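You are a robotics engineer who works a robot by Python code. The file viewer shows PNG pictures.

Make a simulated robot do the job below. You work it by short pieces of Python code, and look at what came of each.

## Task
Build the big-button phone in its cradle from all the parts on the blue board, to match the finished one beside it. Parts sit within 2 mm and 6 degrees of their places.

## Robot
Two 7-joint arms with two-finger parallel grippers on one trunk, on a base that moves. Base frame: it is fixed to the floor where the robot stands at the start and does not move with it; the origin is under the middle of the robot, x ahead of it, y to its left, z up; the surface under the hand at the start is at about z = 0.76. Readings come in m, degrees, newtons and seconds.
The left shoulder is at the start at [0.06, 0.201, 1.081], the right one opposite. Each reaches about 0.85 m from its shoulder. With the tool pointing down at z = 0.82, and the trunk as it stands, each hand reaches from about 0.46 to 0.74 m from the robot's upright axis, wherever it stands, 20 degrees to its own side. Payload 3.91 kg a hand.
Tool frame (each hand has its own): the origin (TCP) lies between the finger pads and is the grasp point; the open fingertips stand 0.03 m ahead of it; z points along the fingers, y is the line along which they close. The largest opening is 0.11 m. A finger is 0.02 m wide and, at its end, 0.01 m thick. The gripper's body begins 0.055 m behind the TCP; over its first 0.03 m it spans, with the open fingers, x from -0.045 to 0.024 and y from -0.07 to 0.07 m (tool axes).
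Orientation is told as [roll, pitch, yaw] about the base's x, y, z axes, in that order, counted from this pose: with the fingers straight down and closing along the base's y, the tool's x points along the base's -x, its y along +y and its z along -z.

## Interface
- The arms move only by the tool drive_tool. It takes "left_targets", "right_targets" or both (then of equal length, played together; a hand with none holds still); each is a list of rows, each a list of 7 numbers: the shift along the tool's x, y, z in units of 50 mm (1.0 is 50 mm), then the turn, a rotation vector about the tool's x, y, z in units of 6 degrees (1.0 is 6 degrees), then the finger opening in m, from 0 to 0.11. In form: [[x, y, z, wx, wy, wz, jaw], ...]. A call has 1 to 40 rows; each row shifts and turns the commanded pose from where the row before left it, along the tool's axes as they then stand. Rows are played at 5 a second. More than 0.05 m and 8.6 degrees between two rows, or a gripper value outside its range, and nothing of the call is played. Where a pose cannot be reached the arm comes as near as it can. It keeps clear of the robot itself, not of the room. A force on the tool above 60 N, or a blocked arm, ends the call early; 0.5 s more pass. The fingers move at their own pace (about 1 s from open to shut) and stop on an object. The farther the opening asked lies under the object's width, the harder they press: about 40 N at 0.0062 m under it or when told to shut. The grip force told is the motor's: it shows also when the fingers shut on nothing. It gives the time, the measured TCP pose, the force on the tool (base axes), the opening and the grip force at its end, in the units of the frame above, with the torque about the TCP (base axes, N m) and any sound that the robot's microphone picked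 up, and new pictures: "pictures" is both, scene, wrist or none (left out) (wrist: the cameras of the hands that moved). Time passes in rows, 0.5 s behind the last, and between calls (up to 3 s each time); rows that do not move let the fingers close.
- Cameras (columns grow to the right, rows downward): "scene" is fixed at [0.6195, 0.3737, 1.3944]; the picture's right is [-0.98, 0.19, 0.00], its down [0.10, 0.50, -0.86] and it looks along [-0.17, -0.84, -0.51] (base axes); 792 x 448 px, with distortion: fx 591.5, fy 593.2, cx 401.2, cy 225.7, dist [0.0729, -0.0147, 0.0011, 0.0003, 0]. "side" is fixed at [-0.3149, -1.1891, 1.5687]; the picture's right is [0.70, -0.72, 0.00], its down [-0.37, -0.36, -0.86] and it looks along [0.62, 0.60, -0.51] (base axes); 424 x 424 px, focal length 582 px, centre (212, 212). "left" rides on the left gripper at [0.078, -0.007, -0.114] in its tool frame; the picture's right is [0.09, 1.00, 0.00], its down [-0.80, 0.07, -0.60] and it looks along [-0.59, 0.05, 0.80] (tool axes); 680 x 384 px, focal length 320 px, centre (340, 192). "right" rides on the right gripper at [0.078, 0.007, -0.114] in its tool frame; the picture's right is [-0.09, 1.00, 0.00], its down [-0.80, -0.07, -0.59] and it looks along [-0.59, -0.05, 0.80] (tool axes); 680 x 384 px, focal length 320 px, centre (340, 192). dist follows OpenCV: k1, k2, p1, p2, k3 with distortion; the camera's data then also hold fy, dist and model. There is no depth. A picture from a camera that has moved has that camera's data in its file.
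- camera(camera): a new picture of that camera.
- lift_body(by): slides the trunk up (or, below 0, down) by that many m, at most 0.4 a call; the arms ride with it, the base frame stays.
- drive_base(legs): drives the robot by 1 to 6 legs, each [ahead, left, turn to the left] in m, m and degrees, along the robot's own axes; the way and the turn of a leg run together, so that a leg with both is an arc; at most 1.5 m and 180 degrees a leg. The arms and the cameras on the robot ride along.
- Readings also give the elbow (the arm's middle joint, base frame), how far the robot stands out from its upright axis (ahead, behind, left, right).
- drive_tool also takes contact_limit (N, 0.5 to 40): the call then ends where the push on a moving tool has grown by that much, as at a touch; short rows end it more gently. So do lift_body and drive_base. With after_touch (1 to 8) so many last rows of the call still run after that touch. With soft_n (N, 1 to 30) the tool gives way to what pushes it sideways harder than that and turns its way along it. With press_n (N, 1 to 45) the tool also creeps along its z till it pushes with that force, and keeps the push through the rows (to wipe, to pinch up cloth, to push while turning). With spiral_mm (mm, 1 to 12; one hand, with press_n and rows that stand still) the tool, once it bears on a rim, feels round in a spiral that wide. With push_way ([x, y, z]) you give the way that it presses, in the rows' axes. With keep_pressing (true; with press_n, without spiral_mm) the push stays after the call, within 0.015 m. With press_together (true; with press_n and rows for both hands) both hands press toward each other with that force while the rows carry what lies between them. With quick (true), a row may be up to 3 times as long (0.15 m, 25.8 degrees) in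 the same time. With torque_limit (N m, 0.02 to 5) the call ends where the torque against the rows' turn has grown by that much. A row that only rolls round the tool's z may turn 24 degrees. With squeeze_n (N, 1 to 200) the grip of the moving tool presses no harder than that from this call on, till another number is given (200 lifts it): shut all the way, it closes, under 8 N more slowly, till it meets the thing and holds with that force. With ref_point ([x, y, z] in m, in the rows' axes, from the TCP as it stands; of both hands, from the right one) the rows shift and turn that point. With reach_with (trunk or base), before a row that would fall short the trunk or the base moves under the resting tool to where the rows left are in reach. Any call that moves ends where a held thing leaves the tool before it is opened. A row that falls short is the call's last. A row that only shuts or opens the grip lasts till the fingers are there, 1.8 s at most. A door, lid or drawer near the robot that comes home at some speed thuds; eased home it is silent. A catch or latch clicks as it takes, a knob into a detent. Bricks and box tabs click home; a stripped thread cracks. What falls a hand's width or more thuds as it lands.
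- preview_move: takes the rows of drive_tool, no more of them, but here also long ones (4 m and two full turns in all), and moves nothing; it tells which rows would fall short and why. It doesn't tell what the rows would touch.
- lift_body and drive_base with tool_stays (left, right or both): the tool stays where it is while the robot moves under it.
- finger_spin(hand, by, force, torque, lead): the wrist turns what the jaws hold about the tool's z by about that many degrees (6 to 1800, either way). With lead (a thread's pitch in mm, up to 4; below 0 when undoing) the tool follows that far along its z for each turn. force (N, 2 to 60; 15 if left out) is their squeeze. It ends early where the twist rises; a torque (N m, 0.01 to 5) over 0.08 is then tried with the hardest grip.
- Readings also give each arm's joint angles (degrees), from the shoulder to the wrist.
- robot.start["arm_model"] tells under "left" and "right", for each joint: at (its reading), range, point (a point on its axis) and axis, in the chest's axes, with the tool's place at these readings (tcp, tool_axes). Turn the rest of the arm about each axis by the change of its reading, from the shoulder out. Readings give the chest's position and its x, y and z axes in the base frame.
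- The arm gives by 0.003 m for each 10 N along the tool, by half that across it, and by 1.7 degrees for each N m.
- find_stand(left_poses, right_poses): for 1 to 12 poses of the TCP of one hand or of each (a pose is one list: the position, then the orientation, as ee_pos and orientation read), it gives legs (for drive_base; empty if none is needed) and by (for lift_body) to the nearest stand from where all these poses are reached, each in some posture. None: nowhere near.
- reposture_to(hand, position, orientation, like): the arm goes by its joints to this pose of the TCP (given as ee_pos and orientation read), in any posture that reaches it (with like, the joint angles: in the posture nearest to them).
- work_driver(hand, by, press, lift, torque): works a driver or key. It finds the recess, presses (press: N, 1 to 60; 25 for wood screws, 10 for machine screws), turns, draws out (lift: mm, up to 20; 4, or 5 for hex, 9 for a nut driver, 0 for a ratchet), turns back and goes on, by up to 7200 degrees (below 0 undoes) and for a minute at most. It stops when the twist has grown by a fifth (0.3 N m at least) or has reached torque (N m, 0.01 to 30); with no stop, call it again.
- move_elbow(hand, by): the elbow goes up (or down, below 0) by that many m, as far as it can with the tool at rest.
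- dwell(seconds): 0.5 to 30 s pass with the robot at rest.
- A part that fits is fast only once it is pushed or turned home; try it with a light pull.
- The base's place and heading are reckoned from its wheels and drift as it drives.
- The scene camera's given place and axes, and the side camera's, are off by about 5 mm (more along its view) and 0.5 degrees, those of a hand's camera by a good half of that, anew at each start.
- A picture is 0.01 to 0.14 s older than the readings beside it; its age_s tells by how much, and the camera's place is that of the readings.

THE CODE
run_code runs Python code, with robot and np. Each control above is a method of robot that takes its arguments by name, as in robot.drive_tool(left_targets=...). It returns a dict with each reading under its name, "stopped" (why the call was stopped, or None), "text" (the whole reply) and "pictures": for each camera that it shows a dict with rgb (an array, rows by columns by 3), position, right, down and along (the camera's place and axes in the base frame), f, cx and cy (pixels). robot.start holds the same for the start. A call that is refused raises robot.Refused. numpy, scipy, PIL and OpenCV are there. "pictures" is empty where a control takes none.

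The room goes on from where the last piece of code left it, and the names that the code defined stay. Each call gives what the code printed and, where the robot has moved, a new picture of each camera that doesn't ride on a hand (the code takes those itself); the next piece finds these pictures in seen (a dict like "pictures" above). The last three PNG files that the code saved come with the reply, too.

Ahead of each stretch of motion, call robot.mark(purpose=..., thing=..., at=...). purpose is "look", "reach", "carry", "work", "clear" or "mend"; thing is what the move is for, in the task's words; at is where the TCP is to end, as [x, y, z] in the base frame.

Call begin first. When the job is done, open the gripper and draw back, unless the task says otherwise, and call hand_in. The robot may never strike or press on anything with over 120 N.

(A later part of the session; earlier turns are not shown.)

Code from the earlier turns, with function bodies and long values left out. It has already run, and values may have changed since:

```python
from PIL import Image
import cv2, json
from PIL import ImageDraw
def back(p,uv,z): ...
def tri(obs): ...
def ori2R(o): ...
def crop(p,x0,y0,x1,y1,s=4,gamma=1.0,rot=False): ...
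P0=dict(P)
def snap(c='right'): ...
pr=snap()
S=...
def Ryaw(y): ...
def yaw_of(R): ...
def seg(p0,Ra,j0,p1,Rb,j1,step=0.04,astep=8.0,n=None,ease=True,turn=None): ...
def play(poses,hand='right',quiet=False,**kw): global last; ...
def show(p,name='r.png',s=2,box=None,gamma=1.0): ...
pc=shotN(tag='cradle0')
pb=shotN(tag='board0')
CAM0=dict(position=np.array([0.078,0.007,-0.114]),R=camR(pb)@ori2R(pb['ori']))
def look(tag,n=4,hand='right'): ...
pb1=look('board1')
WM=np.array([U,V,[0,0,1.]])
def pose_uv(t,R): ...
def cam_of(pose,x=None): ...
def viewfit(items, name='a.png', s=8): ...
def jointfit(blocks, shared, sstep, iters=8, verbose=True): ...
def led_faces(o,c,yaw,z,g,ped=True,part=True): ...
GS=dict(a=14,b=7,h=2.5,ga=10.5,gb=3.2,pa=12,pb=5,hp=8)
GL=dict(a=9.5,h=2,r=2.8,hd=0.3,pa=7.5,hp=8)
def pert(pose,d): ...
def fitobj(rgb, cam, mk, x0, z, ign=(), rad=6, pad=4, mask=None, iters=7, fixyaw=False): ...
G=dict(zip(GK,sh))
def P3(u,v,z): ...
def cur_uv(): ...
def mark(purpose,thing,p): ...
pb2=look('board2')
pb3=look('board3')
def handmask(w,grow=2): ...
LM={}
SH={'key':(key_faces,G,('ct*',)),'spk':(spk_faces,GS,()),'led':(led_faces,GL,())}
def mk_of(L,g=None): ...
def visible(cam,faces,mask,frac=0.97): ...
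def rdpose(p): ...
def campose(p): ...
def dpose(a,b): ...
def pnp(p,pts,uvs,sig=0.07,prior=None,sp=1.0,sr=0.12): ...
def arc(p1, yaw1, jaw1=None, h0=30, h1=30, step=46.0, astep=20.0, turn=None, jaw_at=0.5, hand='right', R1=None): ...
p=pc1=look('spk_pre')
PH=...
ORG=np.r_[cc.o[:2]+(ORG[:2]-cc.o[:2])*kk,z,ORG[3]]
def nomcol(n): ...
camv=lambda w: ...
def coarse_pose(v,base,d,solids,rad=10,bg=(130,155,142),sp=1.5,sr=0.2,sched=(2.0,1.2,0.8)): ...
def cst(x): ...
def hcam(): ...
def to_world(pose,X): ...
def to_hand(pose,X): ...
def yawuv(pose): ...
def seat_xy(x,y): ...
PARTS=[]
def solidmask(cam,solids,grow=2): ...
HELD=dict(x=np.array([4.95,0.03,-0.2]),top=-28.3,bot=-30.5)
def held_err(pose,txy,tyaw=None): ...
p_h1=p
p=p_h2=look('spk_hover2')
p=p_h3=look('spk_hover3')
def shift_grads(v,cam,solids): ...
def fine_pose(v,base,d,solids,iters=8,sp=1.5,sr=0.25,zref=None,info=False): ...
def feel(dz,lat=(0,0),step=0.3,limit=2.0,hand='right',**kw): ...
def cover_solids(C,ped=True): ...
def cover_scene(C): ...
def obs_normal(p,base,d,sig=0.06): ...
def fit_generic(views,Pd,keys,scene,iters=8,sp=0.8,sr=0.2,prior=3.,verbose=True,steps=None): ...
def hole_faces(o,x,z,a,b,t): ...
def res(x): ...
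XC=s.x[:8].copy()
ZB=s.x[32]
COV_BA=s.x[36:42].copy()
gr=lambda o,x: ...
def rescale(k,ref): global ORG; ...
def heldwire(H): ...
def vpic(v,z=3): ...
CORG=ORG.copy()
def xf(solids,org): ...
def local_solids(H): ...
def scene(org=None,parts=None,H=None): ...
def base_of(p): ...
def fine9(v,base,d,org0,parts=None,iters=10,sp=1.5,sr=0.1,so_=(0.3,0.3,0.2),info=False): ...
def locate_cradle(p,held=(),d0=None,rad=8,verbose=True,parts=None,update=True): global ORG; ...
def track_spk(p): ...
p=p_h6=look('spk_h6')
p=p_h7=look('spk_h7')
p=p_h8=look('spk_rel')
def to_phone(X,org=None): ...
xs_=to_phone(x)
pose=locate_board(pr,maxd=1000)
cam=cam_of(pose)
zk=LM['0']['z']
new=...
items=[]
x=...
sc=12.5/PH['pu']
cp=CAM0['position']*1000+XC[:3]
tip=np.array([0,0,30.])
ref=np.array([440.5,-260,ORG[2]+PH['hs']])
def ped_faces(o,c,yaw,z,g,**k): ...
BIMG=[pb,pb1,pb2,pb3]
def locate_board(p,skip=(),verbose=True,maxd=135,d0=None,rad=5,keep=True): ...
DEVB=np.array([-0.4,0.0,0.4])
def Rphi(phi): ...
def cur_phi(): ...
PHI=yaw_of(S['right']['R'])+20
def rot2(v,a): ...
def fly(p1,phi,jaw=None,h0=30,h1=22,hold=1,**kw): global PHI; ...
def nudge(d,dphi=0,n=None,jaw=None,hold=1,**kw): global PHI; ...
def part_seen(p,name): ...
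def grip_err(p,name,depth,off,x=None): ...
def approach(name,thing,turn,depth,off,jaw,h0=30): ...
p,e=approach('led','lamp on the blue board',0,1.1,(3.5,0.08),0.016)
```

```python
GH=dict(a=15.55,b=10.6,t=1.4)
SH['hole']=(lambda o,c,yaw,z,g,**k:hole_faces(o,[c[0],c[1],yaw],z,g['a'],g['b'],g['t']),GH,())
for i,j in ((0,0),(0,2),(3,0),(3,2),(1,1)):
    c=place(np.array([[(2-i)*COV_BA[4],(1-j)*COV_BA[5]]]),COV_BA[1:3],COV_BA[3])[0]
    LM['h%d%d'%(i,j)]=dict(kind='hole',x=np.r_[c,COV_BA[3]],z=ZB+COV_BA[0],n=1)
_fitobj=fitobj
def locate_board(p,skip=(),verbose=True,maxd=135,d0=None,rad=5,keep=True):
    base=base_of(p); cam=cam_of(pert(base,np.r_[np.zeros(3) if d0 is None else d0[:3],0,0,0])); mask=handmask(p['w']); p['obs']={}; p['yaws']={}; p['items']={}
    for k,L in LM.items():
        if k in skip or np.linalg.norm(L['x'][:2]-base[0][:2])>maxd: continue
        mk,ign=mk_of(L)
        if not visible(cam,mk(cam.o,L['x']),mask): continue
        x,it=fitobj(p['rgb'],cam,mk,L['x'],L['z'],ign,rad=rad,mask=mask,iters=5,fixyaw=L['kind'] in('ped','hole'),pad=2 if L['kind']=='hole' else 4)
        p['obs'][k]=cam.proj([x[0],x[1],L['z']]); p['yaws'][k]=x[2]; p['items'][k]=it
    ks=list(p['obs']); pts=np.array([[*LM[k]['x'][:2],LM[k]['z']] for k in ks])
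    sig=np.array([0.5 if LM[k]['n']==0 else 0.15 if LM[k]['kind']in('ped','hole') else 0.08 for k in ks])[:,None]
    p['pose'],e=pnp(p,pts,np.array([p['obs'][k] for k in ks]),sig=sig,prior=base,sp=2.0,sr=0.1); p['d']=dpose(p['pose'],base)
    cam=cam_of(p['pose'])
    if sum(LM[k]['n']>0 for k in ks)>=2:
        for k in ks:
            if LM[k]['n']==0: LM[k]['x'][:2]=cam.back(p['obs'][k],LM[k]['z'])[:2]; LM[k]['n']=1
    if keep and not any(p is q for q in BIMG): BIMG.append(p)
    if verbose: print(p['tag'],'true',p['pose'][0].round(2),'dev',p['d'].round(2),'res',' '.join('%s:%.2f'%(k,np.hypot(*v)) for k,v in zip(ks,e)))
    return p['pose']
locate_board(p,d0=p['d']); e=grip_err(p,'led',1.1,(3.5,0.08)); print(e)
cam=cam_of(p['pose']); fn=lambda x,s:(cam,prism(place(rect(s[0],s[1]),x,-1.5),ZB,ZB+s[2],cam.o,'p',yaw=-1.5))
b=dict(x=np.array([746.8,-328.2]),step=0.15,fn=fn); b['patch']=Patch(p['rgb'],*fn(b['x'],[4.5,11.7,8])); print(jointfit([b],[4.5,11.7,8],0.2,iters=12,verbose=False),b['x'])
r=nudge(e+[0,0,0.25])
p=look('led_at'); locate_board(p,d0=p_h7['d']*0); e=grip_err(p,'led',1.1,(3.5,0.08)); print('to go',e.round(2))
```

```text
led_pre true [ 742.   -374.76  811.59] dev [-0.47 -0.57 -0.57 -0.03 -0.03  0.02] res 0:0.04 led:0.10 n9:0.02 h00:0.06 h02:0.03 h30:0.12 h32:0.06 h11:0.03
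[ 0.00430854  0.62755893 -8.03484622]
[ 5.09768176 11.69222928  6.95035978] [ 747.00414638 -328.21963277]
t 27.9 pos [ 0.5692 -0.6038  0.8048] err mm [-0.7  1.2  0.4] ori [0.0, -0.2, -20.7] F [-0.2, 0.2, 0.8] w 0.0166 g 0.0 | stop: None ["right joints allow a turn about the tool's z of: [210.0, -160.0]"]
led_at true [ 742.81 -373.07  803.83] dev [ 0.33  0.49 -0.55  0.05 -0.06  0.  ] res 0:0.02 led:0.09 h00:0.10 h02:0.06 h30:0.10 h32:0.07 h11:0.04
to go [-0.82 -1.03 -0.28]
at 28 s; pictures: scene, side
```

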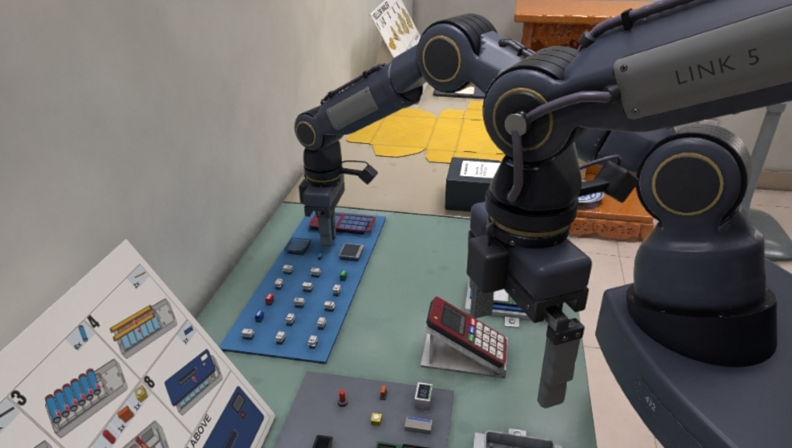

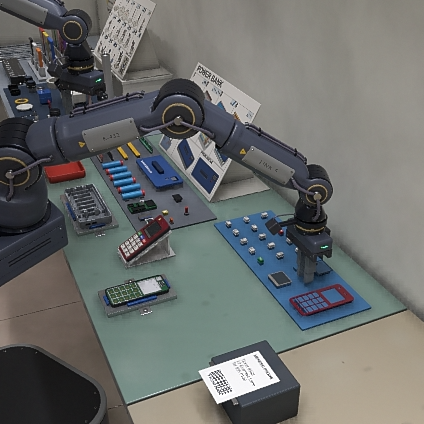

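```python
def close_on(d=(0,0,0),sq=5):
    s=S['right']; q=P3(*(cur_uv()+d))
    rows=[(q,s['R'],s['jaw'])] if np.abs(d).max()>0 else []
    return play(rows+[(q,s['R'],0.0)]*2,squeeze_n=sq)
p_at=p
r=close_on(np.array([0,-0.7,-0.3]))
p=p_led_held=look('led_held'); locate_board(p,skip=('led',),d0=p_at['d'],rad=3)
h0=to_hand(p['pose'],[*LM['led']['x'][:2],LM['led']['z']]); print(h0)
m=handmask(p['w'],0)
dsk=lambda o,x:prism(place(disc(GL['r']),x,0),h0[2],h0[2]+GL['hd'],o,'g')
x,it=fitobj(p['rgb'],hcam(),dsk,[h0[0],0,0],h0[2],rad=2,pad=2,mask=m,fixyaw=True); print(x)
x2,it2=fitobj(p['rgb'],hcam(),lambda o,x:led_faces(o,x,x[2],h0[2],GL),[x[0],x[1],0],h0[2],rad=0,pad=3,mask=m,fixyaw=True); print(x2)
viewfit([it,it2],'a.png',12)
for q in BIMG+[pc1,p_h1,p_h2,p_h3,p_h6,p_h7,p_h8]:
    c=pose_uv(*q['cmd']); print('%-11s'%q['tag'],'vis',dpose(q['pose'],c)[:3].round(2),'read',dpose(rdpose(q),c)[:3].round(2),'cam',dpose(campose(q),c).round(2))
```

```text
t 30.5 pos [ 0.5689 -0.6061  0.8053] err mm [-0.8 -0.5  1.2] ori [0.4, -0.1, -20.7] F [0.2, -0.3, -0.3] w 0.0025 g 6.9 | stop: None ["right joints allow a turn about the tool's z of: [210.0, -160.0]"]
led_held true [ 742.9  -373.95  804.  ] dev [ 0.42  0.31 -0.08  0.01 -0.04  0.05] res 0:0.01 h00:0.08 h02:0.07 h30:0.05 h32:0.12 h11:0.02
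[  2.6273523   -0.2179975  -29.34164479]
[4.44708907 0.74460727 0.        ]
[3.97649229 1.92604864 0.        ]
board0      vis [0.63 0.17 0.64] read [-0.5  -0.42  1.8 ] cam [-1.52 -1.14  0.66  0.    0.1  -0.2 ]
board1      vis [-0.18  0.88 -0.19] read [-0.42 -0.07  0.3 ] cam [-2.01 -0.3  -0.26  0.08  0.26  0.03]
board2      vis [ 0.36 -0.91  0.15] read [-0.97 -0.63  1.6 ] cam [-0.81 -1.1   0.01  0.17 -0.1   0.09]
board3      vis [-0.54 -0.19  0.57] read [-0.76 -0.34  0.9 ] cam [-0.72 -1.79 -0.73 -0.   -0.05  0.02]
led_pre     vis [-0.47 -0.57 -0.57] read [-0.82 -1.29 -1.06] cam [-2.19 -1.11 -0.13 -0.04 -0.02  0.17]
led_at      vis [ 0.33  0.49 -0.55] read [-1.09  0.85  0.42] cam [ 0.02 -0.65 -0.84 -0.15 -0.09  0.18]
led_held    vis [ 0.42  0.31 -0.08] read [-0.59 -0.71  1.22] cam [-0.62 -2.06 -0.69  0.06 -0.07  0.12]
spk_pre     vis [-0.5   1.58 -0.08] read [-1.6   1.77  1.1 ] cam [-2.53 -0.01  0.22 -0.42  0.25 -0.21]
spk_hover   vis [-0.71  0.74  0.64] read [-1.73  0.04  1.61] cam [-1.89 -0.49  0.73 -0.35  0.25 -0.04]
spk_hover2  vis [-0.54  0.2   1.55] read [-1.68 -0.46  2.54] cam [-1.85 -0.85  2.03 -0.39  0.2   0.11]
spk_hover3  vis [-0.62  0.37  1.56] read [-1.75 -0.27  2.54] cam [-1.89 -0.7   2.02 -0.37  0.2   0.13]
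spk_h6      vis [0.59 1.08 0.09] read [-0.87  0.7   0.5 ] cam [ 0.14 -0.34  0.73 -0.34  0.24  0.17]
spk_h7      vis [-0.46  0.97 -0.1 ] read [-1.37  1.48  0.3 ] cam [-1.03 -0.95  1.35 -0.43  0.3   0.13]
spk_rel     vis [-0.64  1.36  0.09] read [-1.54  1.95  0.5 ] cam [-0.78 -0.26  0.38 -0.24 -0.18  0.17]
at 31 s; pictures: scene, side, a.png
```

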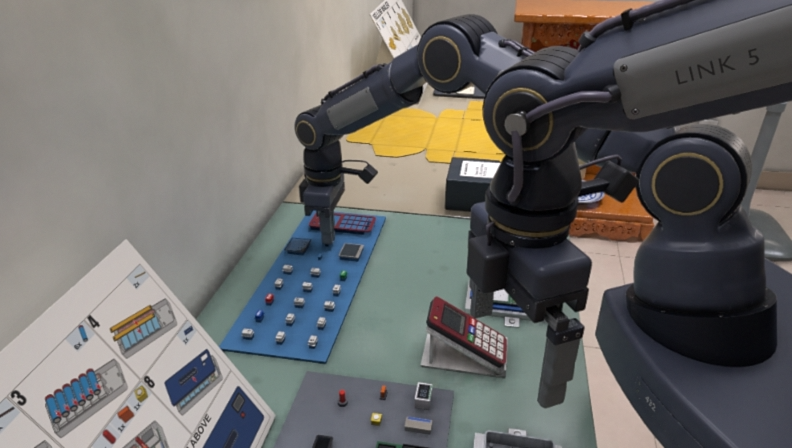

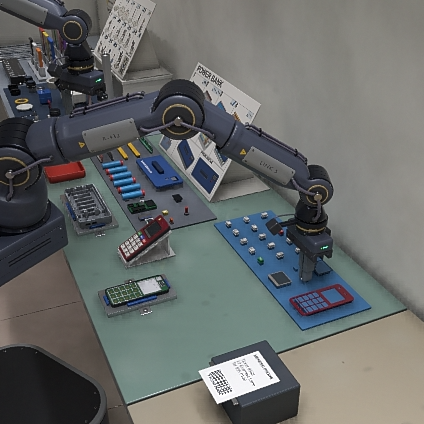

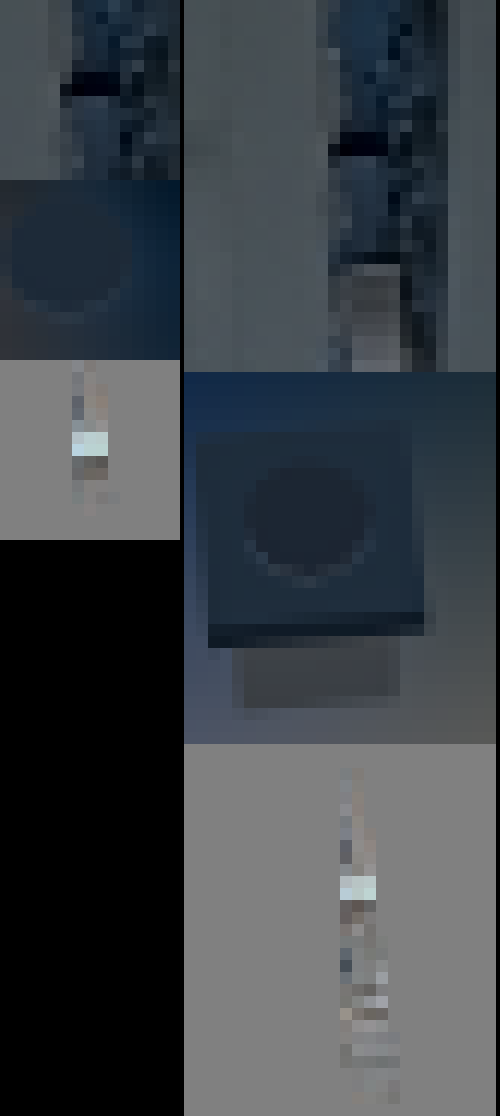

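```python
print(r['text'])
show(p,'r.png'); show(p,'r2.png',12,(280,80,400,190),0.55)
acc=np.mean([snap('side')['rgb'] for i in range(4)],0).astype(np.uint8); ps=dict(P0['side']); ps['rgb']=acc
acc=np.mean([snap('scene')['rgb'] for i in range(4)],0).astype(np.uint8); pS=dict(P0['scene']); pS['rgb']=acc
im=Image.new('RGB',(1500,750)); im.paste(crop(pS,300,215,360,275,12,0.7),(0,0)); im.paste(crop(ps,275,245,335,305,12,0.7),(750,0)); im.save('c.png')
```

```text
clock: 30.5
left_ee_pos: [0.44, 0.0, 1.0438]
left_orientation: [0.1, 0.2, 10.1]
left_contact_force: [1.1, 0.2, -1.0]
left_mean force: [0.22, 0.01, 0.18]
left_torque: [-0.02, 0.0, 0.01]
left_width: 0.11
left_grip_force: 0.0
left_joint angles: [-45.7, 37.5, 0.1, 93.4, -15.4, 64.5, 54.3]
left_elbow: [0.2371, 0.1998, 1.3827]
right_ee_pos: [0.5689, -0.6061, 0.8053]
right_orientation: [0.4, -0.1, -20.7]
right_contact_force: [0.2, -0.3, -0.3]
right_mean force: [0.25, -0.18, 0.08]
right_torque: [0.0, 0.0, 0.0]
right_width: 0.0025
right_grip_force: 6.9
right_joint angles: [51.9, 57.5, -10.2, 47.6, -2.4, 58.4, -24.5]
right_elbow: [0.3775, -0.4175, 1.173]
right joints allow a turn about the tool's z of: [210.0, -160.0]
trunk travel left (down, up): [-0.525, 0.065]
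robot x, y, heading: [0.0623, 0.0074, 10.2]
stands out: [0.443, 0.287, 0.297, 0.754]
chest position: [0.0662, 0.0086, 1.0804]
chest axes: [[0.9846, 0.1745, -0.0017], [-0.1745, 0.9846, 0.0019], [0.002, -0.0015, 1.0]]
at 31 s; pictures: r.png, r2.png, c.png
```

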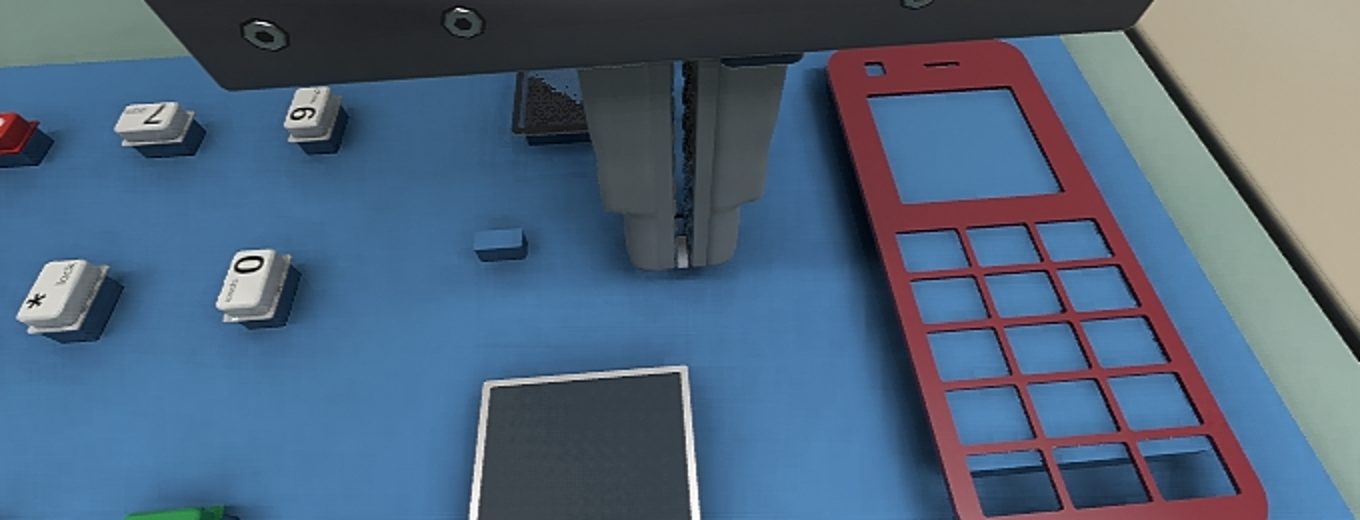

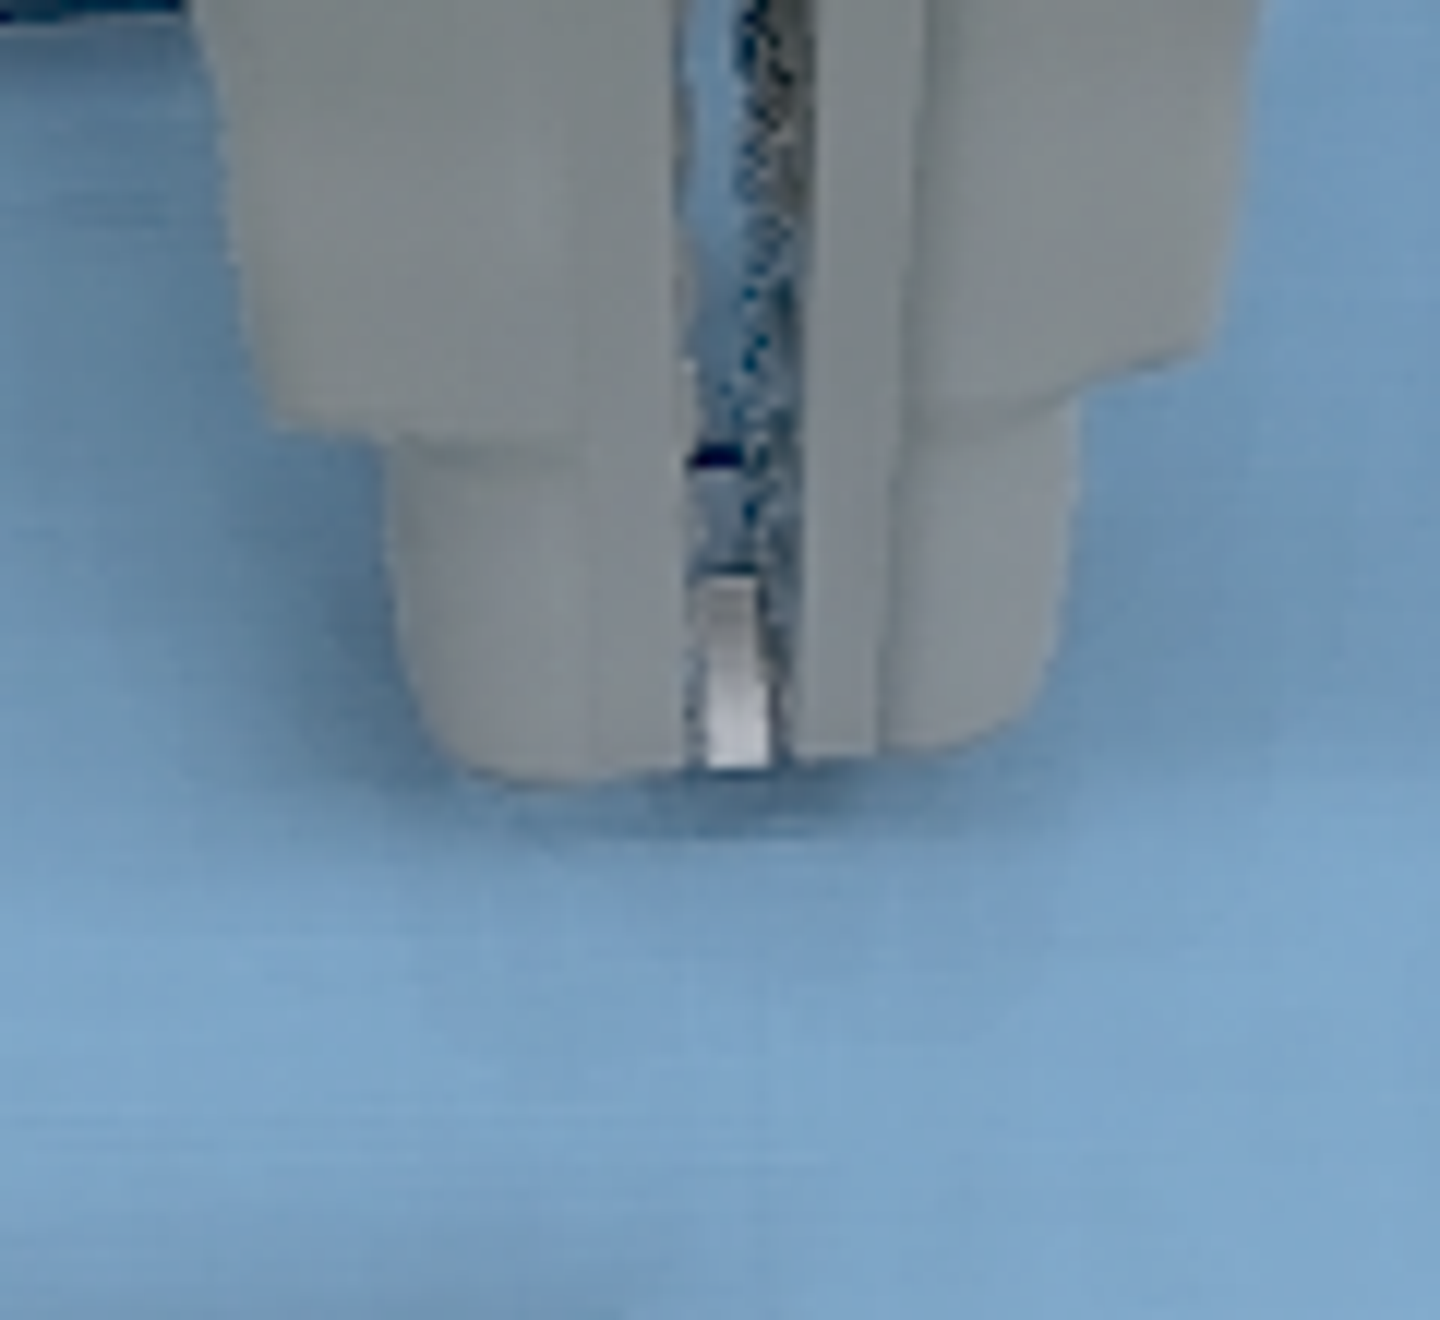

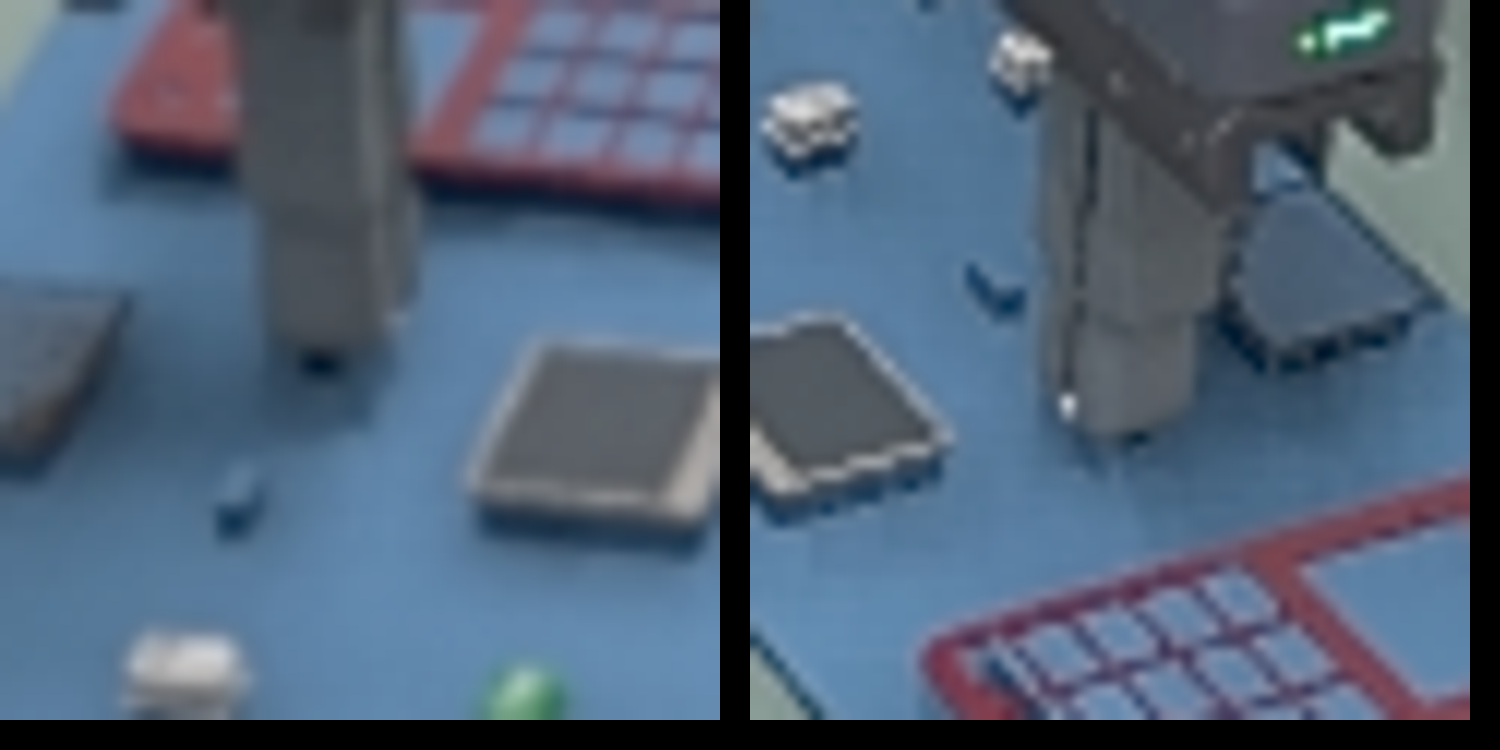

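```python
acc=np.mean([snap()['rgb'].astype(float) for i in range(16)],0)
a=acc[118:160,328:352][::-1,::-1]
big=cv2.resize(np.clip(255*(a/200)**0.6,0,255).astype(np.uint8),None,fx=26,fy=26,interpolation=cv2.INTER_NEAREST)
yb=(a[...,0]+a[...,1])/2-a[...,2]; big2=cv2.resize(np.clip(128+8*yb,0,255).astype(np.uint8),None,fx=26,fy=26,interpolation=cv2.INTER_NEAREST)
im=Image.fromarray(np.hstack([big,np.dstack([big2]*3)])); d=ImageDraw.Draw(im)
for y,col in ((0,(255,0,0)),(1.25,(0,255,0)),(-1.25,(0,255,0))):
    uv=hcam().proj(np.array([[-12.5,y,-23],[-4.5,y,-19]])); d.line([((352-u)*26,(160-v)*26) for u,v in uv],fill=col)
im.save('a.png')
print(np.round(a[18:34,8:17,1]).astype(int))
```

```text
[[ 84  42  50  67  78  78  74  32  40]
 [ 83  57  64  57  55  56  61  19  42]
 [ 83  59  62  60  61  63  68  17  36]
 [ 82  60  70  57  57  58  63  29  49]
 [ 82  73  68  65  67  68  72  32  25]
 [ 82  78  64  72  72  73  78  37  22]
 [ 81  64  64  84  83  83  87  40  23]
 [ 81  76  54  84  84  86  89  64  37]
 [ 87  66  60  99  97  97 100  66  40]
 [ 85  52  60 107 105 103 108 106  29]
 [ 86  56  62 112 119 113 122 110  30]
 [ 84  35  69 122 130 123 130 107  28]
 [ 83  57  71 129 137 132 136 133  37]
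 [ 81  56  55 117 140 136 139 134  39]
 [ 81  64  70 114 138 136 140 136  40]
 [ 86  51  50 124 136 125 118 106  40]]
at 31 s; pictures: a.png
```

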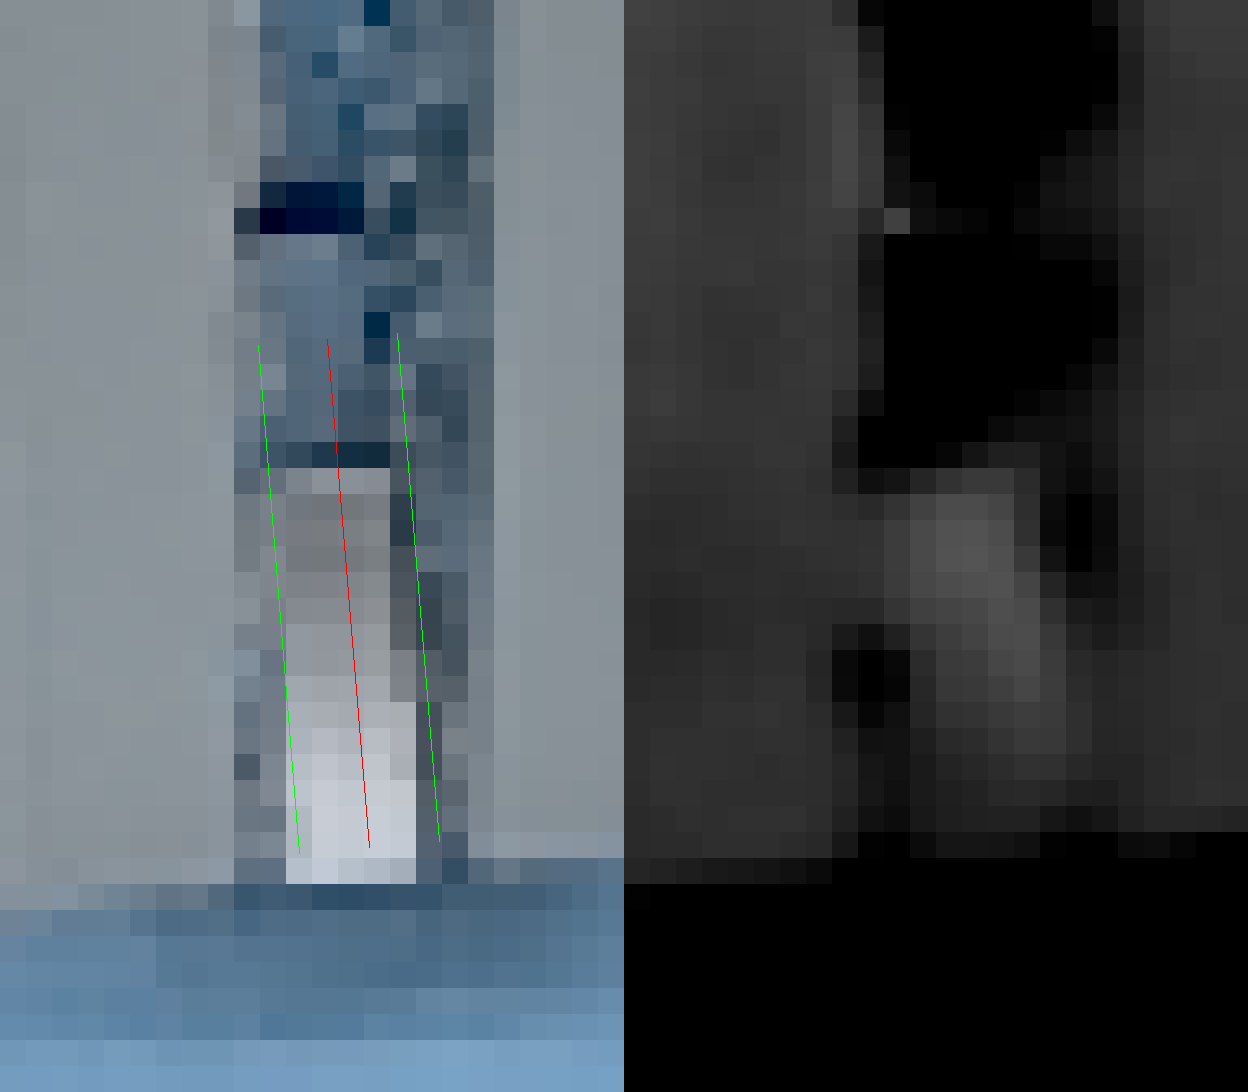

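```python
LEDPED=LM.pop('led')
robot.mark(purpose='mend',thing='lamp',at=[round(float(x),4) for x in S['right']['p']])
q=p
for i in range(4):
    last=robot.dwell(seconds=0.5); q2=look('dw',n=2); locate_board(q2,d0=q['d'],rad=2,keep=False,verbose=False); q=q2
    c=pose_uv(*q['cmd']); print(last['clock'],dpose(q['pose'],c).round(2),'read',dpose(rdpose(q),c).round(2),'cam',dpose(campose(q),c).round(2),last['right_width'])
```

```text
31.0 [ 0.59  0.33  0.03  0.04 -0.13  0.17] read [-0.49 -0.68  1.32  0.4  -0.11  0.21] cam [-0.39 -2.02 -0.56  0.04 -0.09  0.13] 0.0025
31.5 [ 0.59  0.33 -0.02  0.05 -0.13  0.17] read [-0.49 -0.68  1.32  0.4  -0.11  0.21] cam [-0.39 -2.01 -0.56  0.04 -0.09  0.13] 0.0025
32.0 [ 0.6   0.34 -0.02  0.05 -0.13  0.17] read [-0.49 -0.68  1.22  0.4  -0.11  0.21] cam [-0.39 -2.01 -0.56  0.04 -0.09  0.13] 0.0025
32.5 [ 0.59  0.33 -0.03  0.05 -0.13  0.17] read [-0.49 -0.68  1.22  0.4  -0.11  0.21] cam [-0.39 -2.01 -0.56  0.04 -0.09  0.13] 0.0025
at 33 s; pictures: scene, side
```

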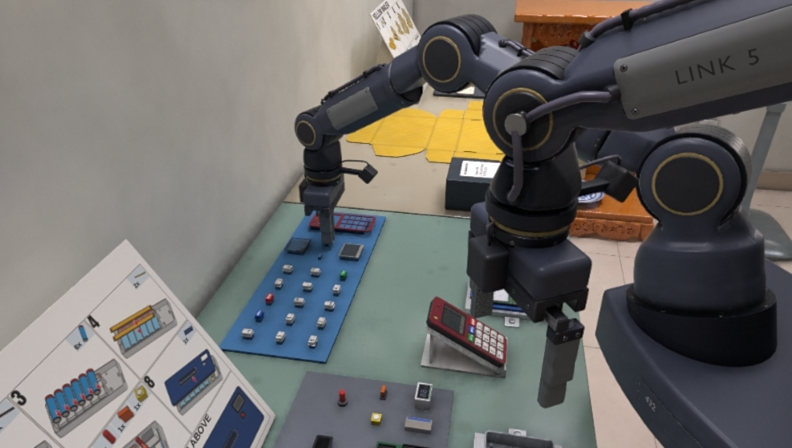

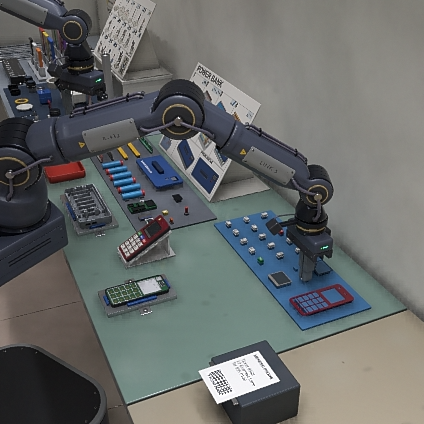

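```python
def probe(tag):
    global q
    q2=look('dw',n=2); locate_board(q2,d0=q['d'],rad=2,keep=False,verbose=False); q=q2
    c=pose_uv(*q['cmd']); print(tag,last['clock'],dpose(q['pose'],c).round(2),'read',dpose(rdpose(q),c).round(2),'cam',dpose(campose(q),c).round(2),last['right_width'])
for n in (1,1,5):
    play([(S['right']['p'],S['right']['R'],0.0)]*n,quiet=True); probe('still%d'%n)
```

```text
still1 32.8 [ 0.59  0.33 -0.04  0.05 -0.12  0.17] read [-0.49 -0.68  1.22  0.4  -0.11  0.21] cam [-0.39 -2.   -0.66  0.04 -0.09  0.13] 0.0025
still1 33.1 [ 0.59  0.32 -0.02  0.05 -0.13  0.17] read [-0.49 -0.68  1.32  0.4  -0.11  0.21] cam [-0.39 -2.01 -0.56  0.04 -0.09  0.13] 0.0025
still5 34.2 [ 0.59  0.34 -0.01  0.05 -0.13  0.17] read [-0.49 -0.68  1.32  0.4  -0.11  0.21] cam [-0.39 -2.01 -0.56  0.04 -0.09  0.13] 0.0025
at 34 s; pictures: scene, side
```

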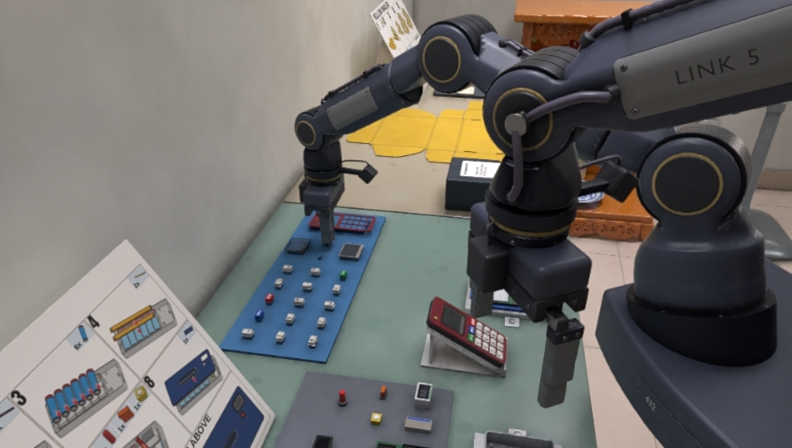

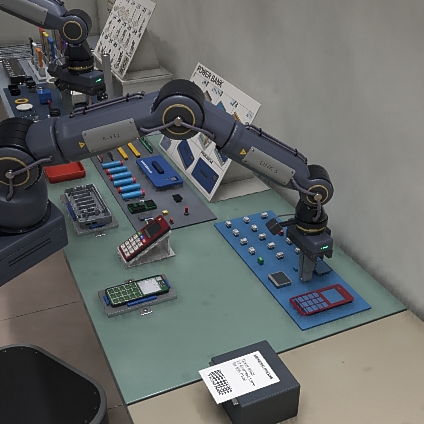

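```python
DL=[]
def settle(t=0.5):
    global last
    last=robot.dwell(seconds=t); return last
def logdev(tag):
    c=pose_uv(S['right']['p'],S['right']['R']); pp=snap(); a=dpose(pose_uv(last['right_ee_pos'],ori2R(last['right_orientation'])),c); b=dpose(campose(pp),c)
    print('  ',tag,last['clock'],'read',a.round(2),'cam',b.round(2))
mark('mend','lamp',P3(632,-298,791))
r=fly([632,-298,798],-1,h0=20,h1=15); logdev('fly')
for i in range(3): settle(); logdev('dwell')
p=q=look('mend0'); locate_board(p,d0=np.zeros(3),keep=False); show(p); show(p,'r2.png',12,(280,80,400,190),0.55)
```

```text
t 35.9 pos [ 0.4897 -0.4977  0.7965] err mm [-2.3 -1.5 -1.5] ori [0.1, 0.2, -21.2] F [1.0, -0.5, 0.1] w 0.0025 g 6.4 | stop: None ["right joints allow a turn about the tool's z of: [240.0, -190.0]"]
   fly 35.9 read [-1.61 -2.2  -1.5   0.1   0.2  -0.2 ] cam [-2.41 -1.36 -0.87 -0.05  0.21 -0.25]
   dwell 36.4 read [-1.48 -2.26 -1.4   0.1   0.2  -0.2 ] cam [-2.3  -1.4  -0.79 -0.04  0.22 -0.25]
   dwell 36.9 read [-1.48 -2.26 -1.4   0.1   0.2  -0.2 ] cam [-2.31 -1.39 -0.8  -0.04  0.23 -0.24]
   dwell 37.4 read [-1.48 -2.26 -1.4   0.1   0.2  -0.2 ] cam [-2.31 -1.39 -0.8  -0.04  0.23 -0.24]
Traceback (most recent call last):
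  File "code61", line 12, in <module>
    p=q=look('mend0'); locate_board(p,d0=np.zeros(3),keep=False); show(p); show(p,'r2.png',12,(280,80,400,190),0.55)
                       ~~~~~~~~~~~~^^^^^^^^^^^^^^^^^^^^^^^^^^^^^
  File "code55", line 18, in locate_board
    p['pose'],e=pnp(p,pts,np.array([p['obs'][k] for k in ks]),sig=sig,prior=base,sp=2.0,sr=0.1); p['d']=dpose(p['pose'],base)
                ~~~^^^^^^^^^^^^^^^^^^^^^^^^^^^^^^^^^^^^^^^^^^^^^^^^^^^^^^^^^^^^^^^^^^^^^^^^^^^^
  File "code26", line 10, in pnp
    s=least_squares(f,np.zeros(6),loss='soft_l1',f_scale=2.0)
  File "code26", line 9, in <lambda>
    f=lambda d:np.r_[((cam_of(pert(c,d)).proj(pts)-uvs)/sig).ravel(),d[:3]/sp,d[3:]/sr]
                       ~~~~~~~~~~~~~~~~~~~~~~^^^^^
ValueError: operands could not be broadcast together with shapes (0,) (3,)
at 37 s; pictures: scene, side
```

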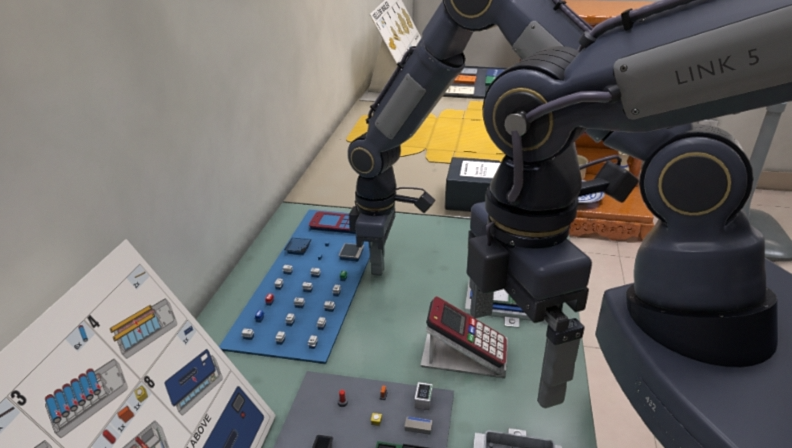

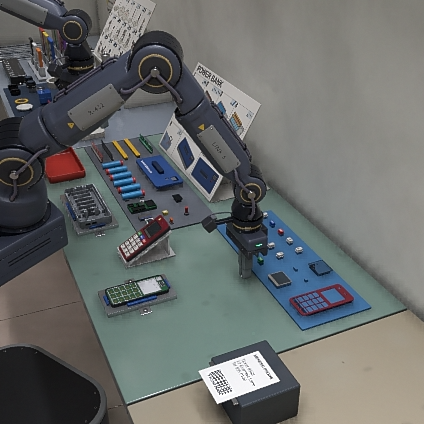

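```python
show(p,'r3.png',12,(280,80,400,190),0.55)
RDZ=-0.3
r=feel(-10,step=0.6,limit=1.5)
settle(); print(last['right_contact_force'],last['right_ee_pos'],last['right_width'])
p=look('mend1'); show(p); show(p,'r2.png',12,(280,80,400,190),0.55)
```

```text
t 39.9 pos [ 0.4916 -0.4951  0.7933] err mm [-0.4  1.1  5.3] ori [0.1, 0.2, -21.2] F [0.3, -0.6, 0.7] w 0.0025 g 6.4 | stop: stopped in row 10 (right hand): the force on the tool changed by as much as was asked; the commanded pose now lies on the row's line, as far along as the tool got ["right joints allow a turn about the tool's z of: [240.0, -190.0]", "stopped in row 10 (right hand): the force on the tool changed by as much as was asked; the commanded pose now lies on the row's line, as far along as the tool got"]
[0.2, -1.3, -0.7] [0.4916, -0.4949, 0.7933] 0.0025
at 40 s; pictures: scene, side, r3.png, r.png, r2.png
```

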